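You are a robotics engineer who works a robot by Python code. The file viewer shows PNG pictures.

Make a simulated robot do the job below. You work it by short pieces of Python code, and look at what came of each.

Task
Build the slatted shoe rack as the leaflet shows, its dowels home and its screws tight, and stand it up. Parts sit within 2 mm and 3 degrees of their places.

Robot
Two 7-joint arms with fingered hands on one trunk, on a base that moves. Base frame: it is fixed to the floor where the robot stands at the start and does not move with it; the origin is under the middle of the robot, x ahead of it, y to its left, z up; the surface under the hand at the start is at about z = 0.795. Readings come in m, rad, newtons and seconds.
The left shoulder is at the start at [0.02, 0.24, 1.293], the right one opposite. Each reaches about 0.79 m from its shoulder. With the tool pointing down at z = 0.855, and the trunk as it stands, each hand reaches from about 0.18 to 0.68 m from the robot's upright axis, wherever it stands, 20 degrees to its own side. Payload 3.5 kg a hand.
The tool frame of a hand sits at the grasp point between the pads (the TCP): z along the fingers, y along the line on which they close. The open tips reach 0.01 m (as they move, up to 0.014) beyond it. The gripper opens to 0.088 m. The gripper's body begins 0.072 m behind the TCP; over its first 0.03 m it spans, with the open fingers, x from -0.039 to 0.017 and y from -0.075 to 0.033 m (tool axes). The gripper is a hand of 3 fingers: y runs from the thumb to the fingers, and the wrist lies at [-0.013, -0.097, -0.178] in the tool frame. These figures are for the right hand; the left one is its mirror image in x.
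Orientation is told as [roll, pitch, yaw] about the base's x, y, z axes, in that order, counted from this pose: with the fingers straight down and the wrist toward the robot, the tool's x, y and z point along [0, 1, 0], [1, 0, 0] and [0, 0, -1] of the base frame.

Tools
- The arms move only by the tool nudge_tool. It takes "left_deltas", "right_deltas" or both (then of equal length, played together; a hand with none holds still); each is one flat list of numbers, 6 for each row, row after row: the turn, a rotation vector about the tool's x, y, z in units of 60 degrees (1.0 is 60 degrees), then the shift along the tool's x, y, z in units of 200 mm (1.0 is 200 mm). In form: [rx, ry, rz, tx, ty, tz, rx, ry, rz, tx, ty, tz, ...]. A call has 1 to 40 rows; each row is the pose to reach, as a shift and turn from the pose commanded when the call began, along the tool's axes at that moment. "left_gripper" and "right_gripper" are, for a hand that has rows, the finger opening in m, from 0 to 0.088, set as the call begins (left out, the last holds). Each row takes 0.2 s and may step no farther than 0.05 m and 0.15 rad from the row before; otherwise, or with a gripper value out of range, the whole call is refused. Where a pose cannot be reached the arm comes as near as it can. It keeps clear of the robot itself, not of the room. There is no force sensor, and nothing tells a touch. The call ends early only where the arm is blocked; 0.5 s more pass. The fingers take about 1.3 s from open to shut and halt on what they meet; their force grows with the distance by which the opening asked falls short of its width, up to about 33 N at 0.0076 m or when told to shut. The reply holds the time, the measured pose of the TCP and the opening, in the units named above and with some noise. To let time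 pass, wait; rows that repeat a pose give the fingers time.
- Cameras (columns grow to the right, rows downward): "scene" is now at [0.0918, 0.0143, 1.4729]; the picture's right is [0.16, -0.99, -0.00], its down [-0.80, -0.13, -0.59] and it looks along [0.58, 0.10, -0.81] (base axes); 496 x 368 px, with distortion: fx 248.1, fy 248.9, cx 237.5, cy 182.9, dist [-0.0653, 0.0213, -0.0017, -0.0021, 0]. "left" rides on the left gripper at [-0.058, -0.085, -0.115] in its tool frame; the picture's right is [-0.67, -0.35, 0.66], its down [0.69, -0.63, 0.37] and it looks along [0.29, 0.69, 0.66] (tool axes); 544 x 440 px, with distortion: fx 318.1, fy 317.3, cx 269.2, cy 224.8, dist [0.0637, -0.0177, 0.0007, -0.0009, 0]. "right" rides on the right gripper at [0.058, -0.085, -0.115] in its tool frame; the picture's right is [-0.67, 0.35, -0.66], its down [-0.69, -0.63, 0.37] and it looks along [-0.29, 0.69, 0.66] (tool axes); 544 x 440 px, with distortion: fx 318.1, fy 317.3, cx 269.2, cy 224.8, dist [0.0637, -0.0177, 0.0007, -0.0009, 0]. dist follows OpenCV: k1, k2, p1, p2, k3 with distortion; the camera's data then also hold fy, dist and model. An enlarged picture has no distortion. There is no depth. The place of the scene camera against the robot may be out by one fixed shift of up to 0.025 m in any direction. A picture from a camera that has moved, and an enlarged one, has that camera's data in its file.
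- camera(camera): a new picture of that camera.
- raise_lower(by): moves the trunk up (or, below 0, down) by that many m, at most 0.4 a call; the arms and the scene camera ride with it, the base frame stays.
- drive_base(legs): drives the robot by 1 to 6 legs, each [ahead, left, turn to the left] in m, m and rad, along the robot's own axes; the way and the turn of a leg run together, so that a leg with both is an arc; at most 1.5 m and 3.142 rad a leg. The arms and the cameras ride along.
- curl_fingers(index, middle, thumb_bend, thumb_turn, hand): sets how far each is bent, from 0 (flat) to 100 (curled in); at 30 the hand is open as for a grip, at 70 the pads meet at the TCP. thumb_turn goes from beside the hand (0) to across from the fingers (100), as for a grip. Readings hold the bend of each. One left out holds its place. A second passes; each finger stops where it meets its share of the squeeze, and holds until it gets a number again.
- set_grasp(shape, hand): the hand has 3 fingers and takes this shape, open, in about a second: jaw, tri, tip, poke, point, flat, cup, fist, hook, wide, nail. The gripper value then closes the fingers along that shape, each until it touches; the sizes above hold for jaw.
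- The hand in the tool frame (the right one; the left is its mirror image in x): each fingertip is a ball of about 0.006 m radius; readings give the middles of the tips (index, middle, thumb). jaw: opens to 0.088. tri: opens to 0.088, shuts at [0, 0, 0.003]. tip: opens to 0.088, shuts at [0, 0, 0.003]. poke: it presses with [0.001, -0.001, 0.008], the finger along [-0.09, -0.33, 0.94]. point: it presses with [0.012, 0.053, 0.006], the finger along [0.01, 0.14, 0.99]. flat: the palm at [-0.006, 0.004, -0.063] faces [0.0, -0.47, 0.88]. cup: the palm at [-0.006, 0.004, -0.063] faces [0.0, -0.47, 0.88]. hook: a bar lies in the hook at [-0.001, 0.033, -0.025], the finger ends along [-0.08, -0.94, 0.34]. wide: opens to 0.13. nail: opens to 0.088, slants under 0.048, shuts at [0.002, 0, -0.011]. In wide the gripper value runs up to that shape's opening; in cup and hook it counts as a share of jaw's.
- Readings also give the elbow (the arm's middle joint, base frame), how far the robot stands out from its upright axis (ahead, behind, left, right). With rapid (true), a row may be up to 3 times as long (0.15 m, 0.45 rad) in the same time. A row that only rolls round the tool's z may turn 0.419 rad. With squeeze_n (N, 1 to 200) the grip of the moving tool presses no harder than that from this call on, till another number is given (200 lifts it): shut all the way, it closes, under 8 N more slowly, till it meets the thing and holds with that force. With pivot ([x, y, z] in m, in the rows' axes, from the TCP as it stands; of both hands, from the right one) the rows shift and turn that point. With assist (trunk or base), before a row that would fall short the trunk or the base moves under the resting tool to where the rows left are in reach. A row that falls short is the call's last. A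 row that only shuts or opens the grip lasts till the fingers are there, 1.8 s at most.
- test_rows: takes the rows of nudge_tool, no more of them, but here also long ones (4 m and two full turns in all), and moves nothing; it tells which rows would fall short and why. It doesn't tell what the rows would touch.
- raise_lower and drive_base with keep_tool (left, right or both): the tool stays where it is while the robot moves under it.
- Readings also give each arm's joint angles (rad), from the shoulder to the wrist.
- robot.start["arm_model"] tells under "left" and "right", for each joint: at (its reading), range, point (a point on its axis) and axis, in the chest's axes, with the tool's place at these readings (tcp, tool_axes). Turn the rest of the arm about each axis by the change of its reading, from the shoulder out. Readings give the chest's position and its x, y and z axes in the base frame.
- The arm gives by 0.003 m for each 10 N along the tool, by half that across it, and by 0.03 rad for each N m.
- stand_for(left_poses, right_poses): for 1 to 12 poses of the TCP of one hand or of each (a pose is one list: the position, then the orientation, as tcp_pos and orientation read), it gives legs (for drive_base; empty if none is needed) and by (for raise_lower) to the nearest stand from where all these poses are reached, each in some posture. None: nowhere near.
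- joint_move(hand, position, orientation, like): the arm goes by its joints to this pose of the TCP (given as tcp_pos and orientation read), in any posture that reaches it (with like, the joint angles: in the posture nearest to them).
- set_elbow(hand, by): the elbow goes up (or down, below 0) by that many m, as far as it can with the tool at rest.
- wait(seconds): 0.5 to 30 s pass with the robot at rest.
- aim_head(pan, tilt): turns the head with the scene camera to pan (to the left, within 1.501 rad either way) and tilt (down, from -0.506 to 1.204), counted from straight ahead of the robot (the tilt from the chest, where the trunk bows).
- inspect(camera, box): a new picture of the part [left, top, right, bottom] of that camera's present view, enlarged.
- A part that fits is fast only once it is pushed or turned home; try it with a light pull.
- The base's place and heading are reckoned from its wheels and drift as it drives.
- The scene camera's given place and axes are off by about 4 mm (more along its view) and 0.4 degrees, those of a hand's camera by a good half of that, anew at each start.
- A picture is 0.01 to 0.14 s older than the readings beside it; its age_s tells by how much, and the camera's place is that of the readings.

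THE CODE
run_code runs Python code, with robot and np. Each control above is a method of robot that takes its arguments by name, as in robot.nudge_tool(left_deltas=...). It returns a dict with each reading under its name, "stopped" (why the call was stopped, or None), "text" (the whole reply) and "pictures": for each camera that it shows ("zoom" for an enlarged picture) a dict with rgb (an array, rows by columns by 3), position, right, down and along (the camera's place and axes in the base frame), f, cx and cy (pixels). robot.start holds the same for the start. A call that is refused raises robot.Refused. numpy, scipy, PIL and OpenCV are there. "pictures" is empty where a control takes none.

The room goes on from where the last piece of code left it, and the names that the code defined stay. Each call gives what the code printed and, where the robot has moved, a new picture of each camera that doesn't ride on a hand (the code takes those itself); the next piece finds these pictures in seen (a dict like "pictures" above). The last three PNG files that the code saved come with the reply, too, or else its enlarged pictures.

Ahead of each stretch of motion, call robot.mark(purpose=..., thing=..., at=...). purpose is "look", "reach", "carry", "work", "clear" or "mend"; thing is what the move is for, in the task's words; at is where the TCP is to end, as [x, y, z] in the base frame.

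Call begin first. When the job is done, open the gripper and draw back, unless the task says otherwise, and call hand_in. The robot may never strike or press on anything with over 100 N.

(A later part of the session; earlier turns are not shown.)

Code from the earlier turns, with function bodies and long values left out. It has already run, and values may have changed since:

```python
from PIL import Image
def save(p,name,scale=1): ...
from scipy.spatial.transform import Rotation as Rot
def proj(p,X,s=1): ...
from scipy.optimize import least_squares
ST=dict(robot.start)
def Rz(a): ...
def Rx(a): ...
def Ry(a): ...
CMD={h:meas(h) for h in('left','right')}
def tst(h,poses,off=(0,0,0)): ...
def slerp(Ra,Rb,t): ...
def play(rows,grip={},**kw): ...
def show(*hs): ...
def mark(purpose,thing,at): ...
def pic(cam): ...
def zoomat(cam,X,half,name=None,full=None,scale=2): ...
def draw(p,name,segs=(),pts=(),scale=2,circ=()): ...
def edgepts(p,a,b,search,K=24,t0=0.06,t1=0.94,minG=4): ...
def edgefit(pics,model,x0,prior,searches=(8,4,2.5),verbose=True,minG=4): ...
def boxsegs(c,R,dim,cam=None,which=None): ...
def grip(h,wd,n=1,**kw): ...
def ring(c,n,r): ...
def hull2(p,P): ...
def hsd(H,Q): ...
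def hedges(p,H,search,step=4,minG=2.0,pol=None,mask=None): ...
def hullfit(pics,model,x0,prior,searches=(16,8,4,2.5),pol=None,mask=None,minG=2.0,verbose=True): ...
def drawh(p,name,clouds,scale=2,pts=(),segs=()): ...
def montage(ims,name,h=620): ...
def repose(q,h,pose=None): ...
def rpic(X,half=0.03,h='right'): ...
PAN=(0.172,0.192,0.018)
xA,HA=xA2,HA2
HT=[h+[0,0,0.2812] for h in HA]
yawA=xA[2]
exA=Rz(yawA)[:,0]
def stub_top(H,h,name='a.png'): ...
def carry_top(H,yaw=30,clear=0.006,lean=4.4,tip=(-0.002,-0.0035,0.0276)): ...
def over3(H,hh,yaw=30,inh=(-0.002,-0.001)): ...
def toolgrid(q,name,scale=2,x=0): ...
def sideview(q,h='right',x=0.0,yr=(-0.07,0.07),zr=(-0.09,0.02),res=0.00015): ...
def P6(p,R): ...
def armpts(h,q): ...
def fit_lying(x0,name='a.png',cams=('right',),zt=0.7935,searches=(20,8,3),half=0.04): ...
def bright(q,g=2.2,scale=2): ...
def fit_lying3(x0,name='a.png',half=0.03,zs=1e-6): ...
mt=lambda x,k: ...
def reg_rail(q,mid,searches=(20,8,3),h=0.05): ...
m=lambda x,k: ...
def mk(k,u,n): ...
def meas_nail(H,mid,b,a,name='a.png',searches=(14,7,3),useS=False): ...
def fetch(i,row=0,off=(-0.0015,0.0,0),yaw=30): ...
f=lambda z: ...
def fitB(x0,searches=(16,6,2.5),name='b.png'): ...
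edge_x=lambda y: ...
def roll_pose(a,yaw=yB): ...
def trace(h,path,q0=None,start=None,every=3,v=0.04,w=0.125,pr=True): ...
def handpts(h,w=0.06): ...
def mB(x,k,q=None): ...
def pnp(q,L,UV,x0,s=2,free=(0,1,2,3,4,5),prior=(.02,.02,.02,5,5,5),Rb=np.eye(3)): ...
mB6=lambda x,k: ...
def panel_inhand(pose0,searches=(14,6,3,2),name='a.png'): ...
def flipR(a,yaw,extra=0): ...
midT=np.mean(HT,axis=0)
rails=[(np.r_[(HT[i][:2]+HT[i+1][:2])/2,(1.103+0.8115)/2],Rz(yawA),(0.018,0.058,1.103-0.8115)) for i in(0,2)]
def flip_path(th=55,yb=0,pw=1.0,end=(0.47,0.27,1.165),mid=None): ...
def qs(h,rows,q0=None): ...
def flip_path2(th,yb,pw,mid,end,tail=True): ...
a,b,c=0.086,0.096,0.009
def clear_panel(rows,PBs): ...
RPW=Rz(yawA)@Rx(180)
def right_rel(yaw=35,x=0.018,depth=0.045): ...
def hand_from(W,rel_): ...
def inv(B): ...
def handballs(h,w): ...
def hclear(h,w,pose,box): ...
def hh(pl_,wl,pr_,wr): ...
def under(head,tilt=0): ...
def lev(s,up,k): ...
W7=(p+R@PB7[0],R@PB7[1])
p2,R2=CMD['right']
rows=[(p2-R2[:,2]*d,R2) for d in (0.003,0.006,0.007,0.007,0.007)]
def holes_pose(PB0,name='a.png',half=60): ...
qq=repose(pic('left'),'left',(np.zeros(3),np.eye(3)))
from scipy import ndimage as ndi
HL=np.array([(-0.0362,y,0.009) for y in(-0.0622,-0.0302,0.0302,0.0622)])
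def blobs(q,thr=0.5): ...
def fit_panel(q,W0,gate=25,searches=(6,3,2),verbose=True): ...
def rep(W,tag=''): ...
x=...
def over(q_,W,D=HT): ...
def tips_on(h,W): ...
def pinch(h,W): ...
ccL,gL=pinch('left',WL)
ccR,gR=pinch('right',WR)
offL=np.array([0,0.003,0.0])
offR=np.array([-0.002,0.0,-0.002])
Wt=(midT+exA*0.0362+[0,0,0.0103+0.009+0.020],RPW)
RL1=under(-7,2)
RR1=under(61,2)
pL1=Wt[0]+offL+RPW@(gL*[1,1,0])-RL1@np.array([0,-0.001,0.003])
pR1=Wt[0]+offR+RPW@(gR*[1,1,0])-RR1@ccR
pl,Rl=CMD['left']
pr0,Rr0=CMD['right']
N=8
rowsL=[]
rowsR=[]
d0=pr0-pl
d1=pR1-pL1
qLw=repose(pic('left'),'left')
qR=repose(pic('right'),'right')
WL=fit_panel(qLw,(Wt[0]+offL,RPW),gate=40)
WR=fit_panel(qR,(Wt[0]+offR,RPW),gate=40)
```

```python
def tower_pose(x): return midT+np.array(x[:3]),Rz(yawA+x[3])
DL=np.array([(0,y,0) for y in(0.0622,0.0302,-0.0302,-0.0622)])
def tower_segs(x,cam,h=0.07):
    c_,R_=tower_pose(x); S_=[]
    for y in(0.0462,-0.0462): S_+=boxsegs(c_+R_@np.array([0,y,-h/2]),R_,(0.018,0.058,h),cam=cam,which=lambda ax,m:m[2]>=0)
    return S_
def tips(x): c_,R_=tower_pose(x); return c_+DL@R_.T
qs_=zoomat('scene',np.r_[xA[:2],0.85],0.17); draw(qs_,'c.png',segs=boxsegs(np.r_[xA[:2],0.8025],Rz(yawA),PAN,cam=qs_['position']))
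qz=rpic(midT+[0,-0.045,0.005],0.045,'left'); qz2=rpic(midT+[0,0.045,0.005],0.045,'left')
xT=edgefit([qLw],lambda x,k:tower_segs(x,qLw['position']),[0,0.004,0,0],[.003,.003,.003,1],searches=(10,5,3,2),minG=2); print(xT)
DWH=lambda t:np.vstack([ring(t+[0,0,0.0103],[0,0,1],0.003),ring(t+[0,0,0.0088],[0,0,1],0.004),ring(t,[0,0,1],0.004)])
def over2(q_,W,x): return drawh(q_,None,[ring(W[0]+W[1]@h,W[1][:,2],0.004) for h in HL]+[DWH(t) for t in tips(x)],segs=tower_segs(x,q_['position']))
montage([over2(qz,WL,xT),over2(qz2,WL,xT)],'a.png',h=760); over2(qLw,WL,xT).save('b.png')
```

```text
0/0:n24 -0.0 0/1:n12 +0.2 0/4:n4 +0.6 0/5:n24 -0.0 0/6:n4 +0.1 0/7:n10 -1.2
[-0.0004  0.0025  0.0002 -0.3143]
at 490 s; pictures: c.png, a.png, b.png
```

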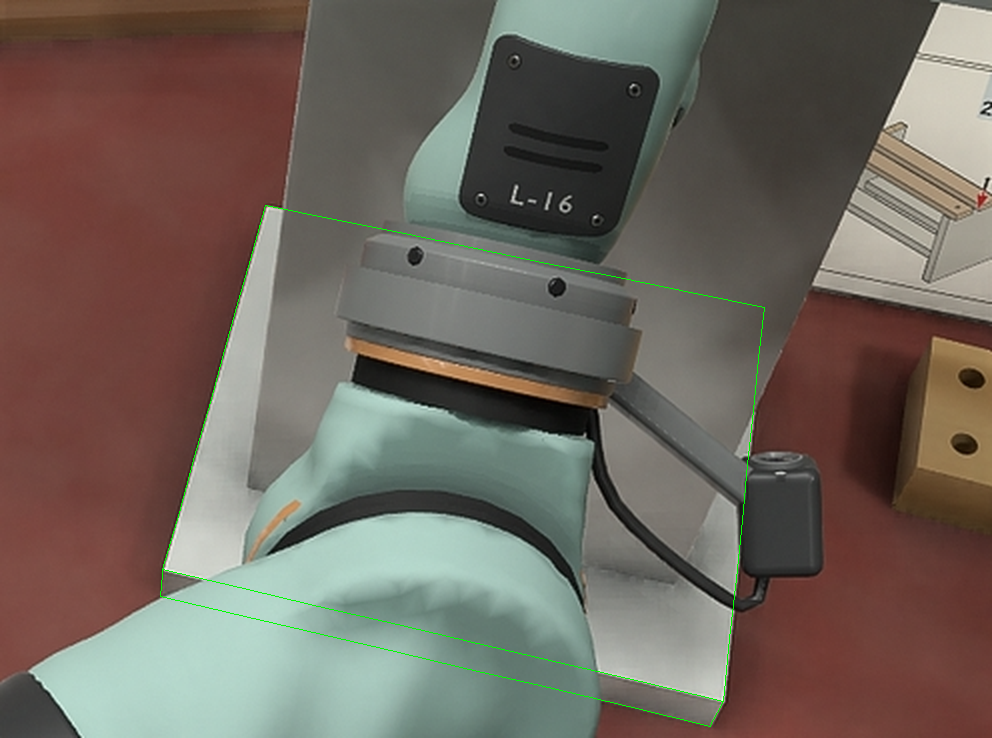

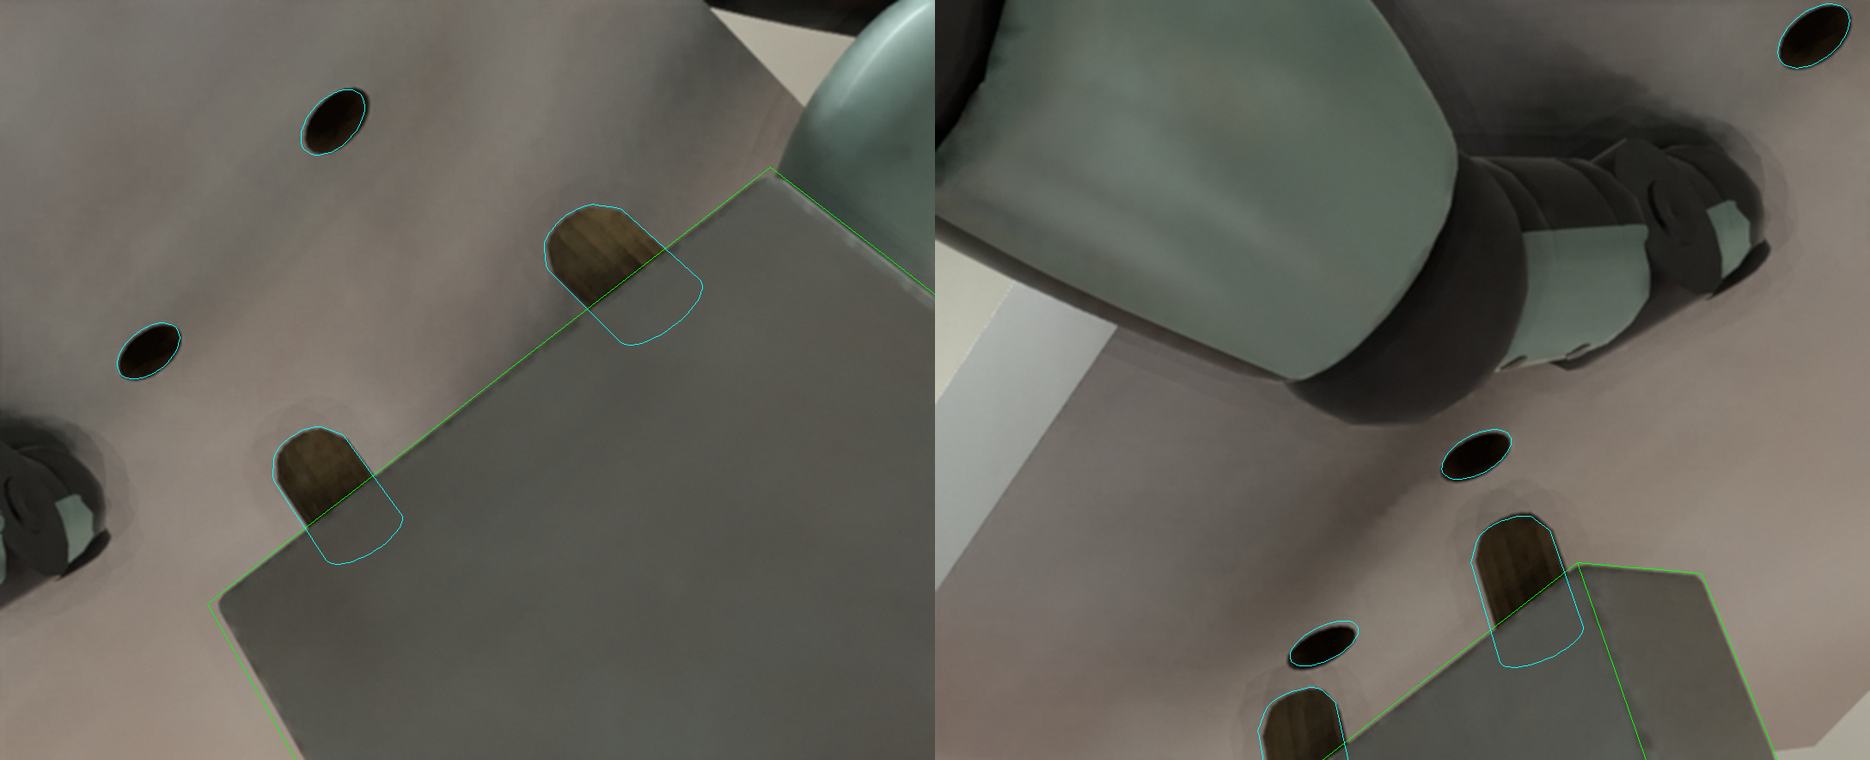

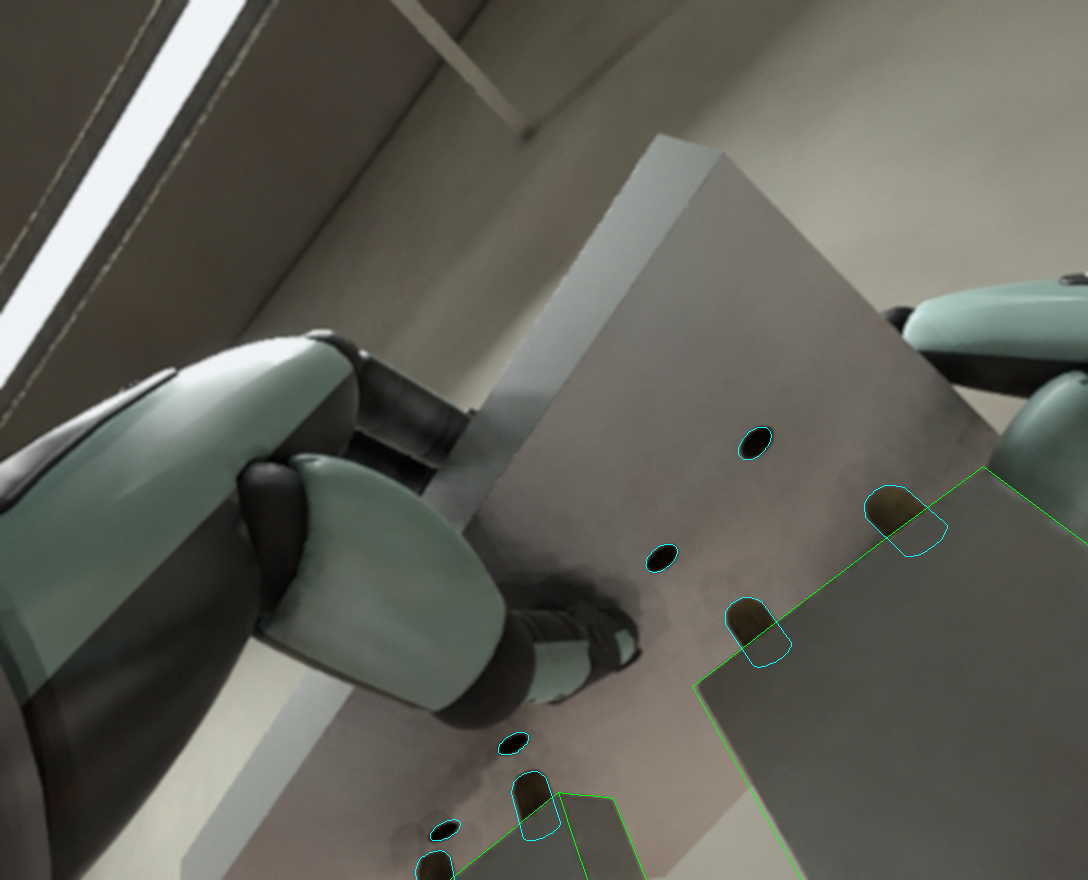

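```python
def relT(W,x):
    c_,R_=tower_pose(x); D=[R_.T@(W[0]+W[1]@h-t-[0,0,0.0103])*1000 for h,t in zip(HL,tips(x))]
    print('rot',np.round(np.degrees(Rot.from_matrix(R_.T@W[1]@Rx(180).T).as_rotvec()),2),'holes-tips mm',[tuple(np.round(d,1).tolist()) for d in D]); return np.array(D)
def targetW(x,dy=0,dz=0,dx=0):
    c_,R_=tower_pose(x); return c_+R_@np.array([0.0362+dx,dy,0.0193+dz]),R_@Rx(180)
def carry(h,W0,W1,krot=(1,1,1)):
    p,R=CMD[h]; T=np.array(ST[h+'_fingertips']); cc=(T[2]*2+T[0]+T[1])/4; g=W0[1].T@(p+R@cc-W0[0])
    Rn=Rot.from_rotvec(Rot.from_matrix(W1[1]@W0[1].T).as_rotvec()*np.array(krot)).as_matrix()@R
    return W1[0]+W1[1]@g-Rn@cc,Rn
relT(WL,xT)
W1=targetW(xT,0.009,0.0)
for kr in[(1,1,1),(0.5,1,1),(0,1,1),(0,1,0.6)]:
    Rp=carry('right',WL,W1,kr); print(kr,Rp[0],[tst('right',[(Rp[0]+[0,dy,dz],Rp[1])])[:90] for dy,dz in((0,0),(-0.009,-0.012))],qs('right',[Rp])[-1].round(2))
Lp=carry('left',WL,W1,(0.5,1,0.5)); print(Lp[0],tst('left',[Lp]))
```

```text
rot [-6.77  0.67 -7.07] holes-tips mm [(13.0, 7.1, 9.7), (9.1, 7.6, 13.4), (1.8, 8.4, 20.6), (-2.2, 8.9, 24.4)]
(1, 1, 1) [0.5981 0.0838 1.1079] ['right hand would fall short: row 1 (row 1: joint 5 at its end (1 is at the shoulder); shor', 'right hand would fall short: row 1 (row 1: joint 5 at its end (1 is at the shoulder); shor'] [ 0.92  0.06  0.5   0.33  2.82 -1.96 -1.42]
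(0.5, 1, 1) [0.5981 0.0838 1.108 ] ['right hand would fall short: row 1 (row 1: joint 5 at its end (1 is at the shoulder); shor', 'right hand would fall short: row 1 (row 1: joint 5 at its end (1 is at the shoulder); shor'] [ 0.92  0.09  0.43  0.34  2.83 -1.92 -1.45]
(0, 1, 1) [0.5981 0.0837 1.1081] ['every row is in reach', 'right hand would fall short: row 1 (row 1: the arm is stretched; short by 0.006 m and 0.01'] [ 0.99  0.14  0.4   0.19  2.83 -1.96 -1.49]
(0, 1, 0.6) [0.598  0.0838 1.1081] ['every row is in reach', 'every row is in reach'] [ 0.87  0.1   0.33  0.44  2.82 -1.8  -1.51]
[0.5211 0.117  1.1143] every row is in reach
at 490 s; pictures: scene
```

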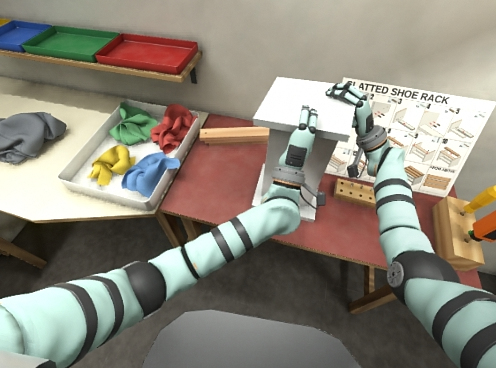

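```python
Rp=carry('right',WL,W1,(0,1,0.5)); Lp=carry('left',WL,W1,(0.5,1,0.5))
def both(Lp,Rp,n,lift=0.0):
    rows={'left':[],'right':[]}
    for i in range(1,n+1):
        s=0.5-0.5*np.cos(np.pi*i/n)
        for h,P_ in(('left',Lp),('right',Rp)):
            p,R=CMD[h]; rows[h].append((p+(P_[0]-p)*s+[0,0,lift*np.sin(np.pi*s)],slerp(R,P_[1],s)))
    return rows
def look_panel(W0,x0,name='a.png'):
    q=repose(pic('left'),'left'); W=fit_panel(q,W0,gate=30)
    x=edgefit([q],lambda x,k:tower_segs(x,q['position']),x0,[.002,.002,.002,0.3],searches=(6,3,2),minG=2); print('tower',np.round(x[:3]*1000,2),round(x[3],2))
    relT(W,x); print('left tips',tips_on('left',W).tolist())
    z1=rpic(midT+[0,-0.045,0.008],0.04,'left'); z2=rpic(midT+[0,0.04,0.008],0.04,'left')
    montage([over2(z1,W,x),over2(z2,W,x)],name,h=760); im=over2(q,W,x); d=draw(q,None,segs=boxsegs(*W,PAN,cam=q['position'])); Image.blend(im,d,0.5).save('b.png'); return W,x
mark('carry','second side panel',Lp[0])
play(both(Lp,Rp,6,lift=0.004)); show('left','right'); print(ST['left_fingertips'],ST['right_fingertips'])
WL,xT=look_panel(W1,xT)
```

```text
left pos [0.5204 0.1179 1.1145] err mm [-0.7  0.9  0.2] rot err deg [-0.04 -0.04  0.14] w 0.0117 t 492.1
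right pos [0.598  0.0811 1.1092] err mm [ 0.  -2.7  1.1] rot err deg [ 0.14 -0.1   0.03] w 0.0157 t 492.1
[[-0.005, 0.0105, 0.0041], [0.0086, 0.0104, 0.0033], [-0.0001, -0.0182, 0.0025]] [[0.0038, 0.0134, 0.0023], [-0.01, 0.0132, 0.0029], [0.0, -0.0116, 0.0027]]
holes [0 0 1 0] res px [-0.   1.4]
0/0:n24 +0.0 0/1:n24 -0.0 0/2:n9 +0.7 0/4:n10 +0.2 0/5:n23 -0.0 0/6:n12 +0.1 0/7:n17 -1.3
tower [-0.99  3.21 -0.8 ] 0.37
rot [-2.08  0.86 -2.48] holes-tips mm [(1.4, 10.1, -3.2), (-0.0, 10.1, -2.0), (-2.6, 10.2, 0.2), (-4.0, 10.3, 1.4)]
left tips [[-0.0375, 0.0219, -0.0136], [-0.0394, 0.0084, -0.0147], [-0.0377, 0.0143, 0.0146]]
at 492 s; pictures: scene, a.png, b.png
```

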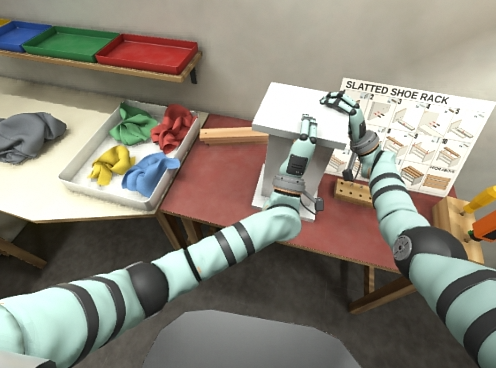

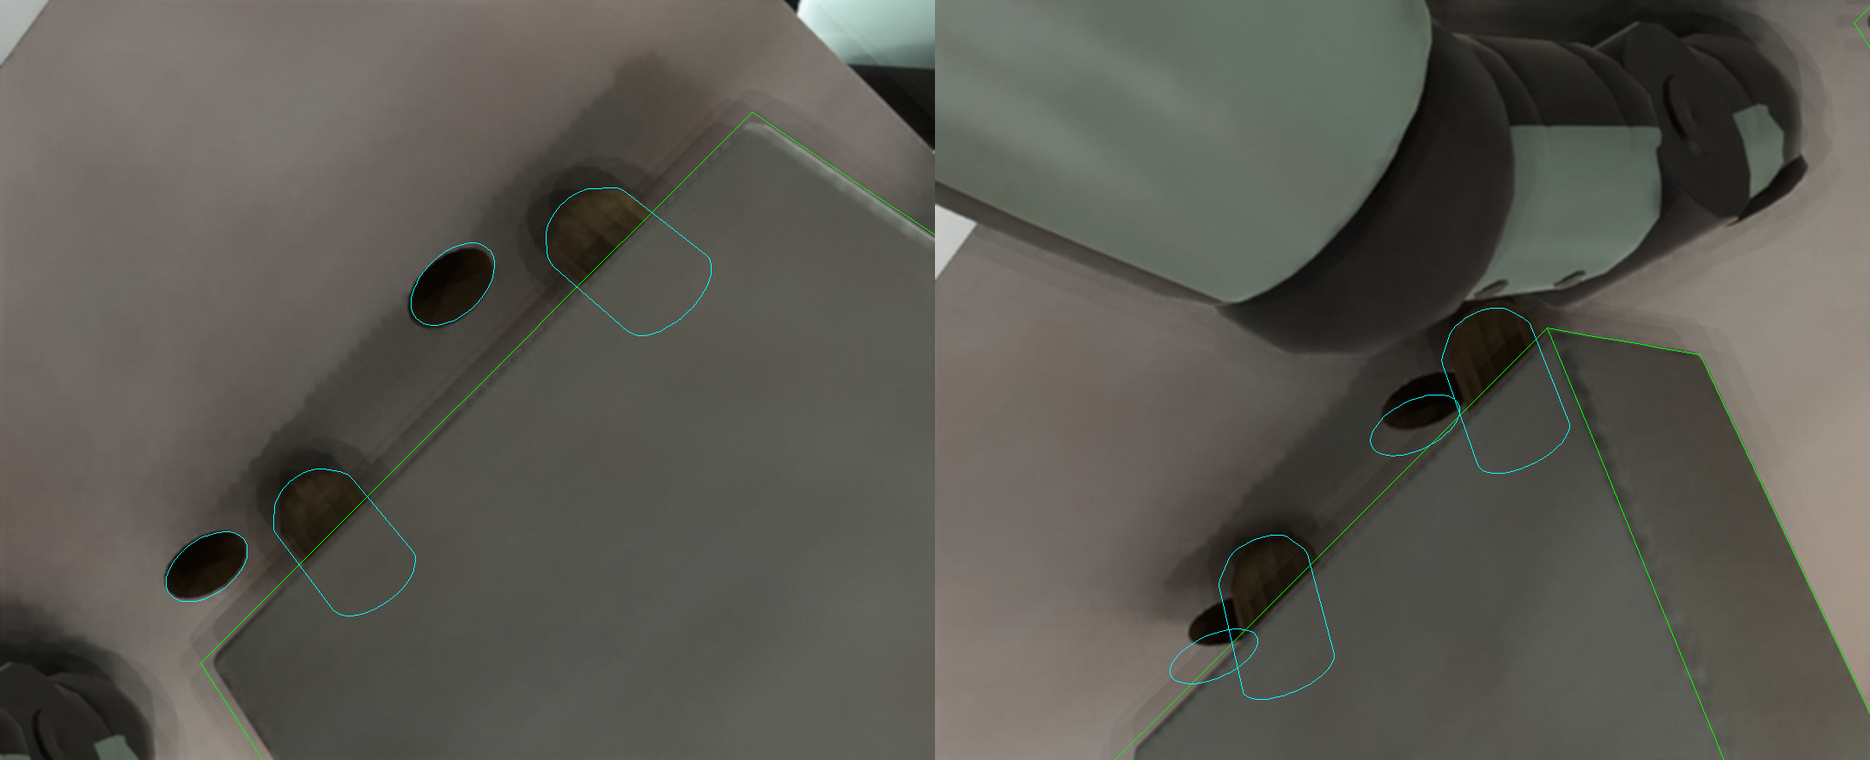

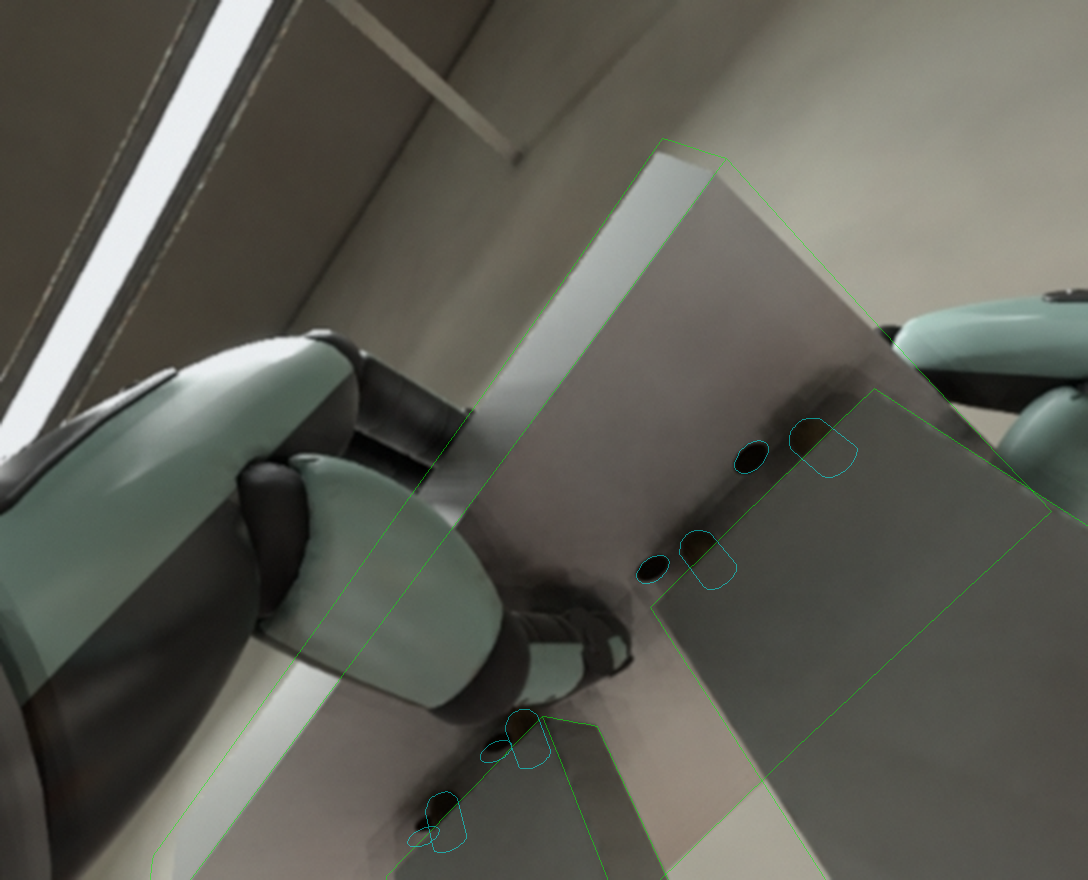

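```python
pl,Rl=CMD['left']; Rl2=under(-5,0); eyT=Rz(yawA)@np.array([0,1.,0])
pl2=pl+eyT*0.0085+[0,0,-0.003]+exA*0.001
mark('mend','second side panel',pl2)
play({'left':[(pl+[0,0,-0.001],Rl),(pl+[0,0,-0.002],Rl),(pl+[0,0,-0.003]+eyT*0.003,slerp(Rl,Rl2,0.4)),(pl2,Rl2)]},{'left':0.031}); show('left','right'); print(ST['left_fingertips'],ST['right_fingertips'])
q=repose(pic('left'),'left'); save(q,'a.png',2)
```

```text
left pos [0.5232 0.1252 1.1116] err mm [ 0.2 -0.1  0.3] rot err deg [ 0.22 -0.02  0.19] w 0.03 t 493.4
right pos [0.5986 0.0836 1.1082] err mm [ 0.6 -0.2  0.1] rot err deg [ 0.17  0.   -0.03] w 0.0147 t 493.4
[[-0.0046, 0.0221, 0.0023], [0.0091, 0.0236, 0.0032], [0.0003, -0.024, 0.0029]] [[0.0053, 0.0149, 0.003], [-0.01, 0.0132, 0.0029], [-0.0004, -0.0135, 0.0018]]
at 493 s; pictures: scene, a.png
```

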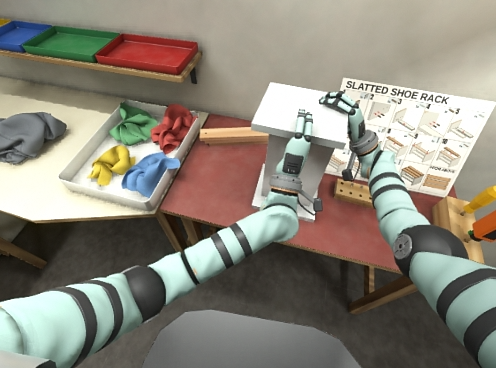

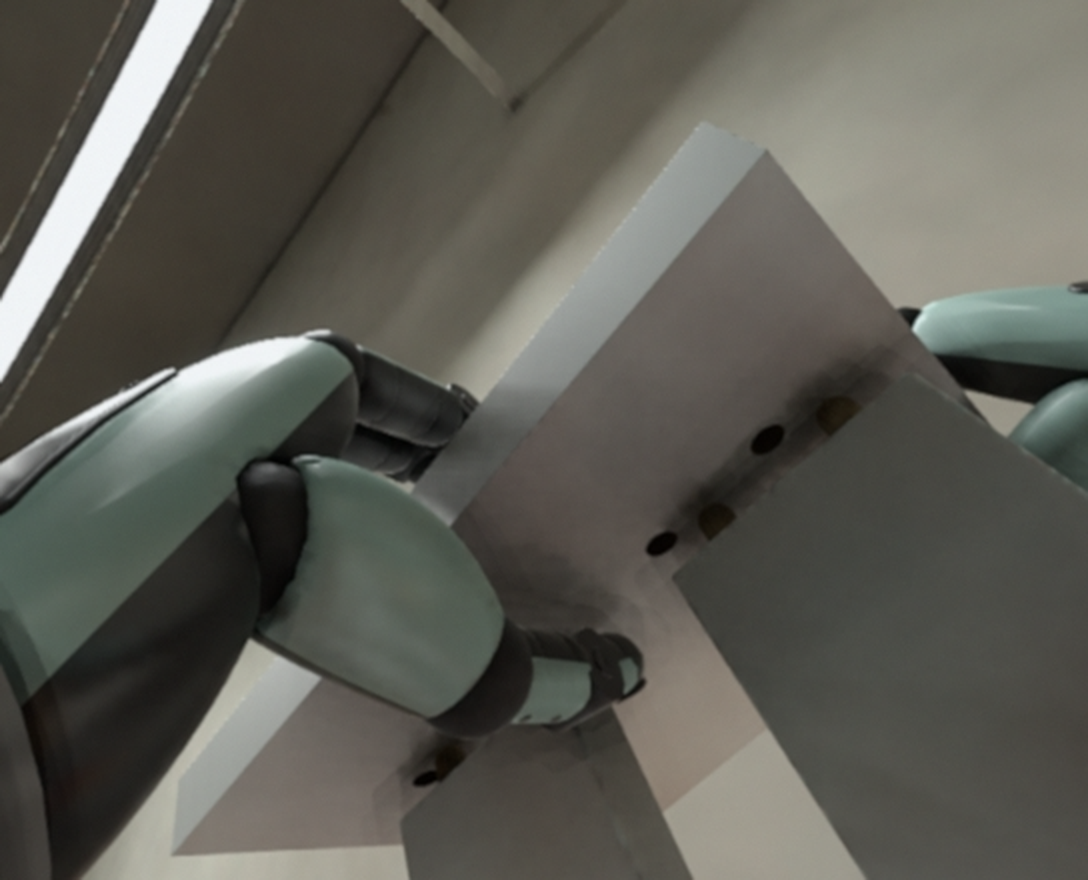

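```python
def bevbox(c_,R_,dim,bv=0.0008):
    h=np.array(dim)/2; P=[]
    for s in itertools.product((-1,1),repeat=3):
        for ax in range(3):
            v=h-bv; v[ax]=h[ax]; P.append(v*np.array(s))
    return c_+np.array(P)@R_.T
import itertools
def rail_clouds(x,h=0.2):
    c_,R_=tower_pose(x); return [bevbox(c_+R_@np.array([0,y,-h/2]),R_,(0.018,0.058,h)) for y in(0.0462,-0.0462)]
def inside(q,cloud,uv,margin=2):
    return hsd(hull2(q,cloud),np.atleast_2d(uv))<margin
```

```text
at 493 s; pictures: none, as the robot has not moved
```

```python
def thumb_cloud():
    p,R=CMD['left']; t=np.array(ST['left_fingertips'][2]); B=handballs('left',2*(-t[1]-0.006))[20:30].copy(); B[:5,0]+=t[0]
    return [np.vstack([ring(p+R@b_[:3],n_,b_[3]+0.002) for b_ in B[i:i+5] for n_ in np.eye(3)]) for i in(0,5)]
def joint_fit(W0,x0,name='a.png',se0=(14,7,3.5),hole_se=(16,8,4,2.5)):
    q=repose(pic('left'),'left'); z1=rpic(midT+[0,-0.043,0.004],0.042,'left'); z2=rpic(midT+[0,0.043,0.004],0.042,'left'); Z=[z1,z2]
    TH=thumb_cloud(); hid=lambda p_,u,cl:any(inside(p_,c_,u,3)[0] for c_ in cl)
    # tower: rails' outlines and the dowels
    RC=rail_clouds(x0)
    x=hullfit(Z,lambda x,k:[rail_clouds(x)[1-k]],x0,[.002,.002,.002,0.3],searches=(20,8,4),mask=lambda k,u,n:not hid(Z[k],u,TH),minG=0.6,verbose=False)
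    RC=rail_clouds(x)
    def pan_cloud(W): return bevbox(*W,PAN,0.0003)
    P=lambda y:(W0[0]+y[:3],Rot.from_rotvec(np.radians(y[3:])).as_matrix()@W0[1]); y=np.zeros(6); pr_=np.array([.005,.005,.005,3,3,3])
    def edges(y,se):
        c_,R_=P(y); obs=[]
        for a_,b_ in boxsegs(c_,R_,PAN,cam=q['position']):
            E_=[e for e in edgepts(q,a_,b_,se,K=40,minG=3) if not hid(q,e[1],TH+RC)]
            if len(E_)>2: T=np.array([e[0] for e in E_]); obs.append(((a_+(b_-a_)*T[:,None]-c_)@R_,np.array([e[1] for e in E_]),np.array([e[2] for e in E_])))
        return [np.vstack(v) for v in zip(*obs)]
    for it,se in enumerate(list(se0)+[2.5]*len(hole_se)):
        Lq,U,Nn=edges(y,se); HO=[]
        if it>=len(se0):
            for k,i in((1,0),(1,1),(0,2),(0,3)):
                cl=lambda y,i=i:ring(P(y)[0]+P(y)[1]@HL[i],P(y)[1][:,2],0.0039); DW_=[DWH(t) for t in tips(x)]
                Q=hedges(Z[k],hull2(Z[k],cl(y)),hole_se[it-len(se0)],pol=[.58,.58,.58],minG=1.0,mask=lambda u,n:not hid(Z[k],u,TH+RC+DW_))
                if len(Q)>4: HO.append((k,cl,Q))
        f=lambda y:np.concatenate([((proj(q,P(y)[0]+Lq@P(y)[1].T)-U)*Nn).sum(1)]+[0.5*hsd(hull2(Z[k],cl(y)),Q) for k,cl,Q in HO]+[0.3*y/pr_])
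        y=least_squares(lambda v:f(v*pr_),y/pr_,loss='cauchy',f_scale=max(0.5,se/5)).x*pr_
    W=P(y); print('edge pts',len(U),'hole pts',[len(h[2]) for h in HO],'tower',np.round(x[:3]*1000,2),round(x[3],2)); relT(W,x); print('left tips',tips_on('left',W).tolist())
    ov=lambda q_:drawh(q_,None,[ring(W[0]+W[1]@h,W[1][:,2],0.004) for h in HL]+[DWH(t) for t in tips(x)]+rail_clouds(x),segs=boxsegs(*W,PAN,cam=q['position']))
    montage([ov(bright(z1) if 0 else z1),ov(z2)],name,h=760); ov(q).save('b.png'); return W,x
q=repose(pic('left'),'left')
x=pnp(q,[(-a,b,-c),(-a,b,c),HL[3],HL[2],HL[0],(-a,-b,c),(-a,-b,-c)],[(702,122),(766,150),(767,439),(661,544),(426,778),(173,855),(179,781)],np.r_[W1[0],0,0,0],Rb=RPW)
WL,xT=joint_fit((x[:3],Rz(x[3])@Ry(x[4])@Rx(x[5])@RPW),np.array([-0.0007,0.0028,0,0]),se0=(4,))
```

```text
res [ 0.1 -0.1 -0.1 -0.3 -1.6  2.1  0.8 -0.6  3.7 -0.9 -1.9  1.  -0.2 -1.3]
Traceback (most recent call last):
  File "code274", line 33, in <module>
    WL,xT=joint_fit((x[:3],Rz(x[3])@Ry(x[4])@Rx(x[5])@RPW),np.array([-0.0007,0.0028,0,0]),se0=(4,))
          ~~~~~~~~~^^^^^^^^^^^^^^^^^^^^^^^^^^^^^^^^^^^^^^^^^^^^^^^^^^^^^^^^^^^^^^^^^^^^^^^^^^^^^^^^
  File "code274", line 20, in joint_fit
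    Lq,U,Nn=edges(y,se); HO=[]
    ^^^^^^^
ValueError: not enough values to unpack (expected 3, got 0)
at 493 s; pictures: 1665_zoom.png, 1667_zoom.png
```

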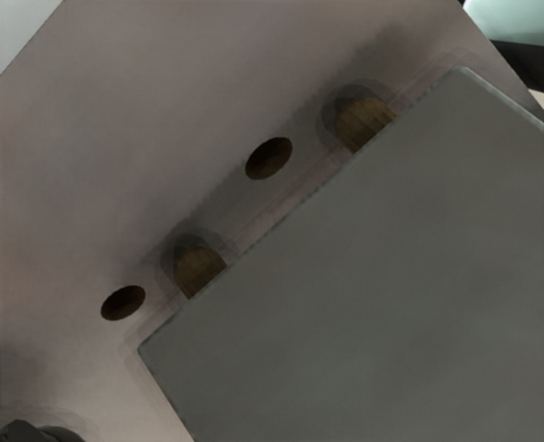

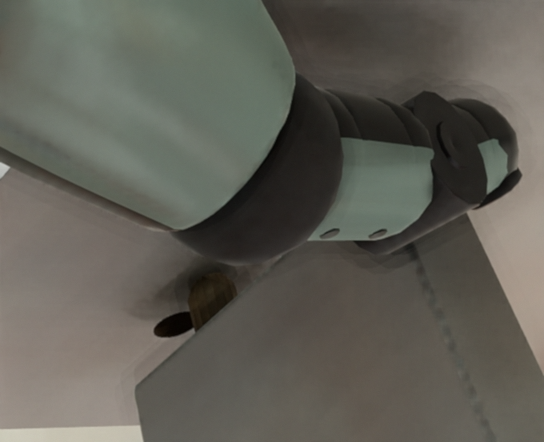

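```python
rail_clouds.__defaults__=(0.06,)
Wg=(x[:3],Rz(x[3])@Ry(x[4])@Rx(x[5])@RPW)
WL,xT=joint_fit(Wg,np.array([-0.0007,0.0028,0,0]),se0=(4,))
```

```text
edge pts 104 hole pts [31, 34] tower [0.26 4.01 0.83] -0.16
rot [-0.77  2.55 -3.27] holes-tips mm [(4.8, 12.9, 0.3), (3.0, 12.9, 0.7), (-0.4, 13.1, 1.6), (-2.2, 13.1, 2.1)]
left tips [[-0.0425, 0.0161, -0.0189], [-0.0427, 0.0024, -0.0206], [-0.0403, 0.0105, 0.0271]]
at 493 s; pictures: a.png, b.png
```

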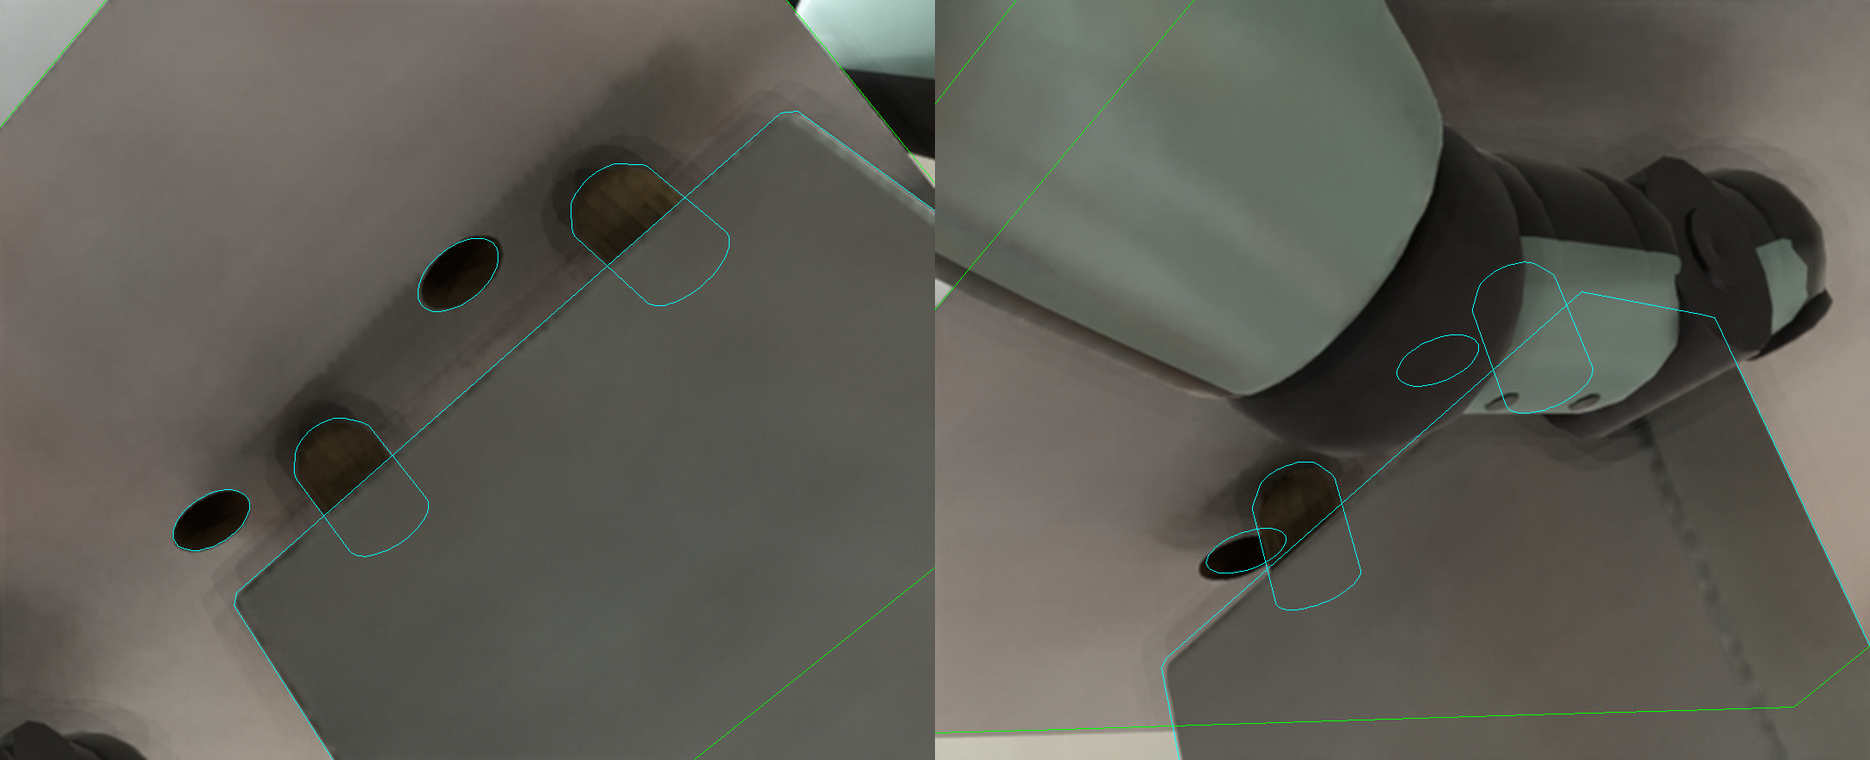

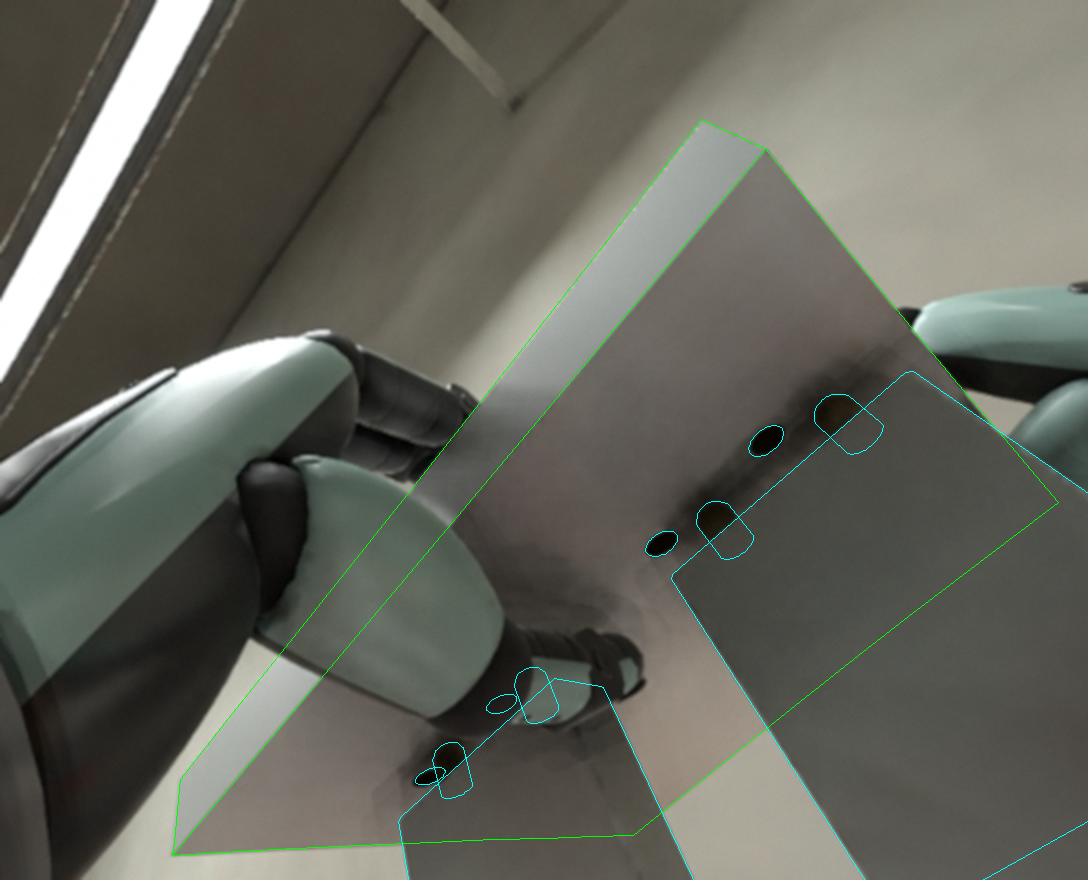

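```python
pl,Rl=CMD['left']
tgt=WL[0]+WL[1]@np.array([-0.0575,-0.003,0.0])-Rl@np.array([0,0,0.003]); print(tgt-pl)
d=tgt-pl; dx_=exA*(d@exA)
play({'left':[(pl+dx_*0.35+[0,0,0.001],Rl),(pl+dx_*0.85+(d-dx_)*0.2,Rl),(pl+dx_+(d-dx_)*0.7,Rl),(tgt,Rl)]})
grip('left',0.011); show('right')
WL,xT=joint_fit(WL,xT,se0=(8,4))
```

```text
[-0.0136  0.0166  0.0036]
left pos [0.5092 0.1424 1.1143] err mm [-0.2  0.5 -0.6] rot err deg [0.05 0.01 0.19] w 0.0133 t 496.0
[[-0.0075, 0.0122, 0.0027], [0.0088, 0.0122, 0.0015], [-0.0002, -0.0136, 0.002]] [66.0, 65.0, 64.0, 100.0]
right pos [0.5989 0.0836 1.108 ] err mm [ 0.9 -0.2 -0.1] rot err deg [ 0.27 -0.06  0.14] w 0.0141 t 496.0
edge pts 119 hole pts [24, 27, 30, 34] tower [-0.27  3.41  0.84] -0.33
rot [-0.28  3.29 -2.2 ] holes-tips mm [(3.1, 12.1, 1.9), (1.9, 12.1, 2.1), (-0.4, 12.2, 2.4), (-1.7, 12.2, 2.6)]
left tips [[-0.0571, 0.0026, -0.0108], [-0.0593, -0.0136, -0.0108], [-0.0567, -0.0048, 0.015]]
at 496 s; pictures: scene, a.png, b.png
```

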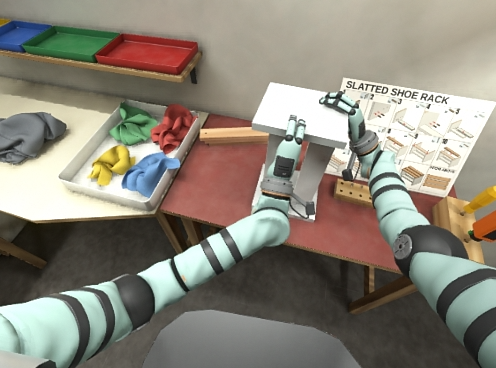

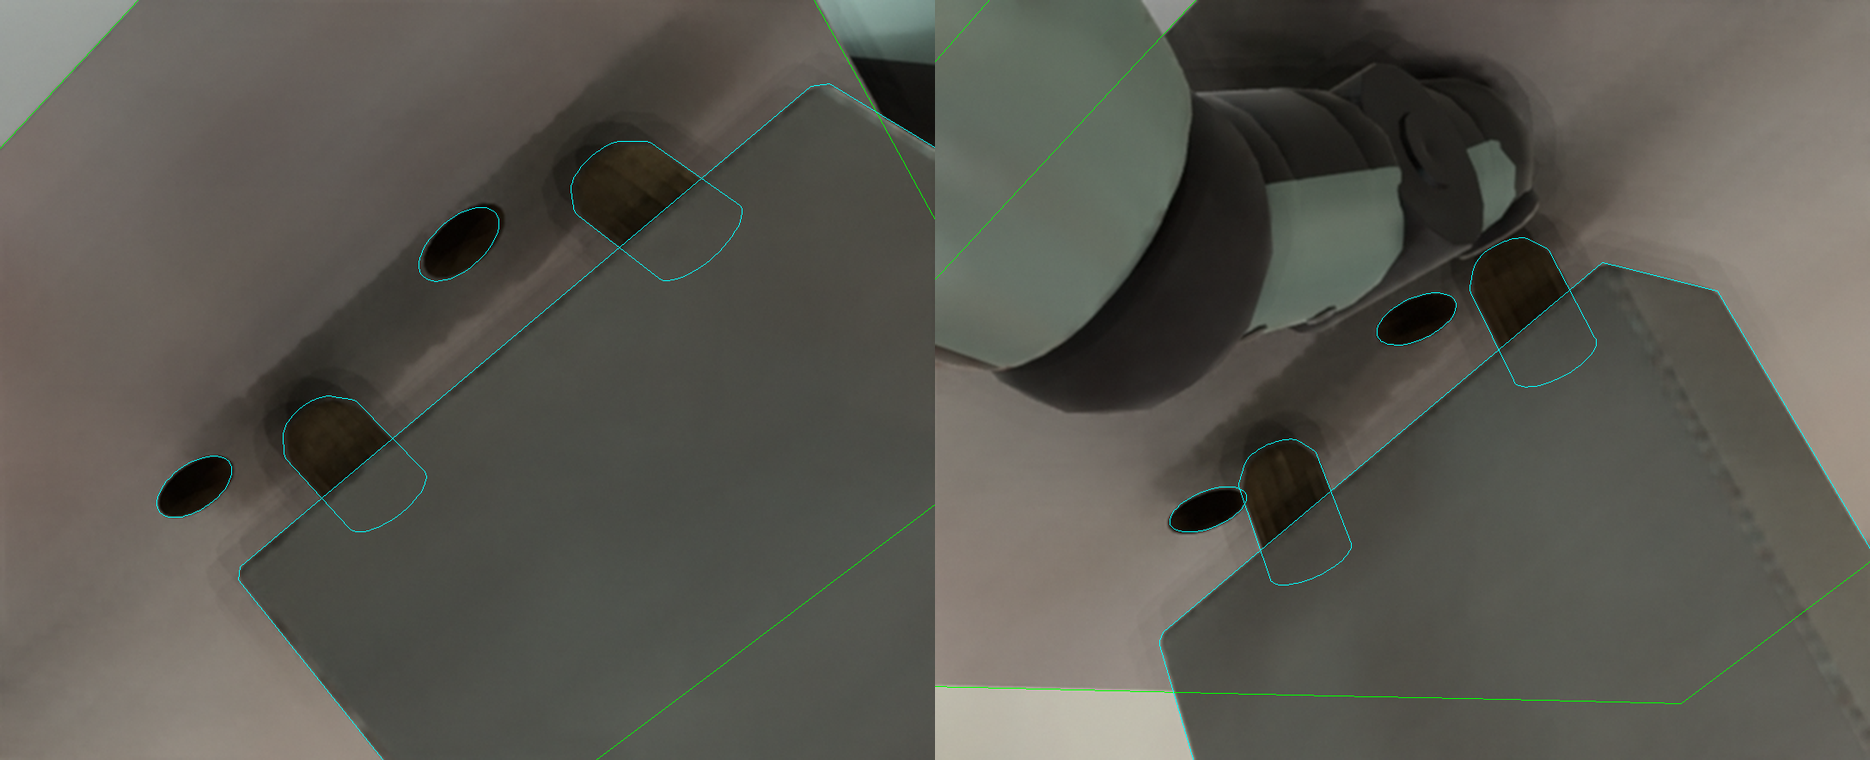

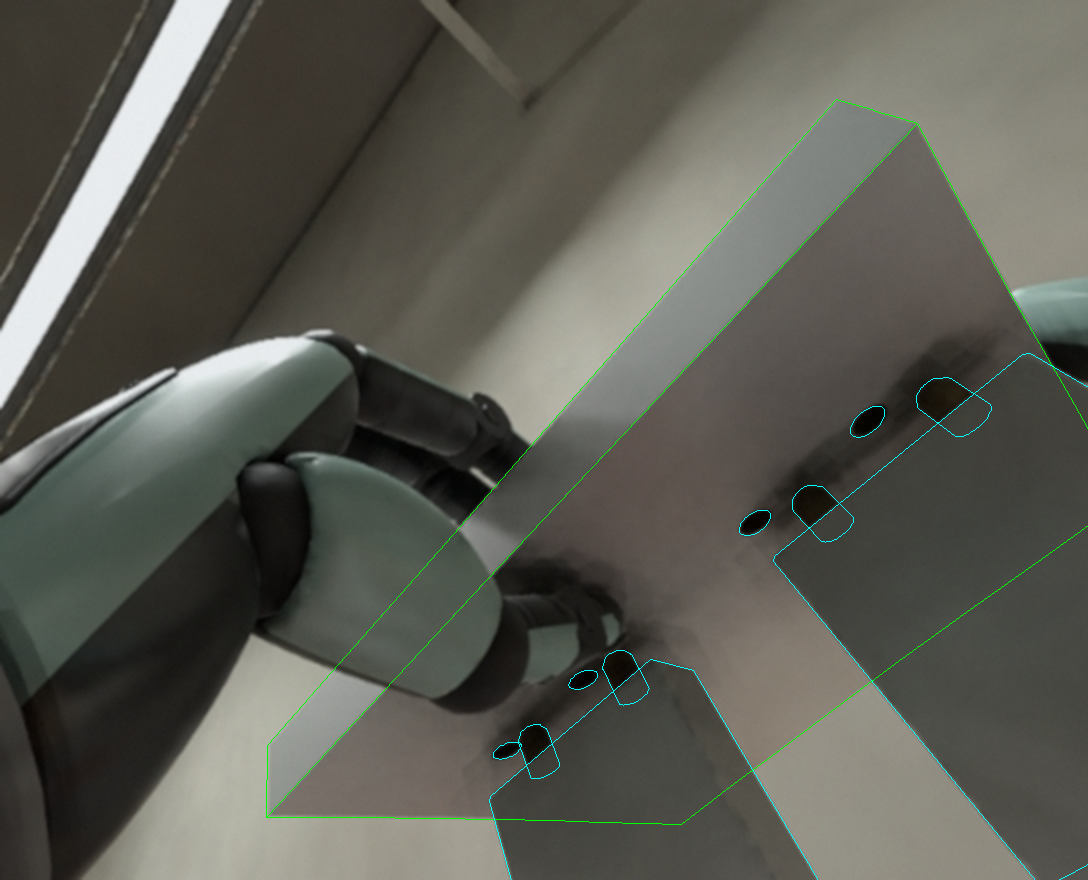

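```python
W1=targetW(xT,0,0.0025)
Lp=carry('left',WL,W1,(1,1,1)); Rp=carry('right',WL,W1,(0,0.5,0.3))
print(Lp[0]-CMD['left'][0],Rp[0]-CMD['right'][0],tst('right',[Rp,(Rp[0]-[0,0,0.01],Rp[1])]))
mark('carry','second side panel',Lp[0])
play(both(Lp,Rp,5,lift=0.001)); show('left','right')
WL,xT=joint_fit(W1,xT,se0=(10,5,3))
```

```text
[-0.0028 -0.0129 -0.001 ] [-0.0005 -0.0094  0.0042] every row is in reach
left pos [0.5064 0.1296 1.1138] err mm [-0.2  0.5 -0.1] rot err deg [ 0.26 -0.06  0.12] w 0.0145 t 497.5
right pos [0.5983 0.0742 1.1128] err mm [ 0.8 -0.3  0.5] rot err deg [-0.07  0.13  0.03] w 0.016 t 497.5
edge pts 121 hole pts [8, 18, 24, 35] tower [-0.45  3.45  0.94] -0.4
rot [-1.87  0.95 -0.69] holes-tips mm [(1.0, 1.2, 0.9), (0.6, 1.2, 1.9), (-0.1, 1.3, 3.9), (-0.5, 1.3, 4.9)]
left tips [[-0.0575, 0.001, -0.0095], [-0.0586, -0.0127, -0.0112], [-0.0565, -0.0035, 0.0149]]
at 498 s; pictures: scene, a.png, b.png
```

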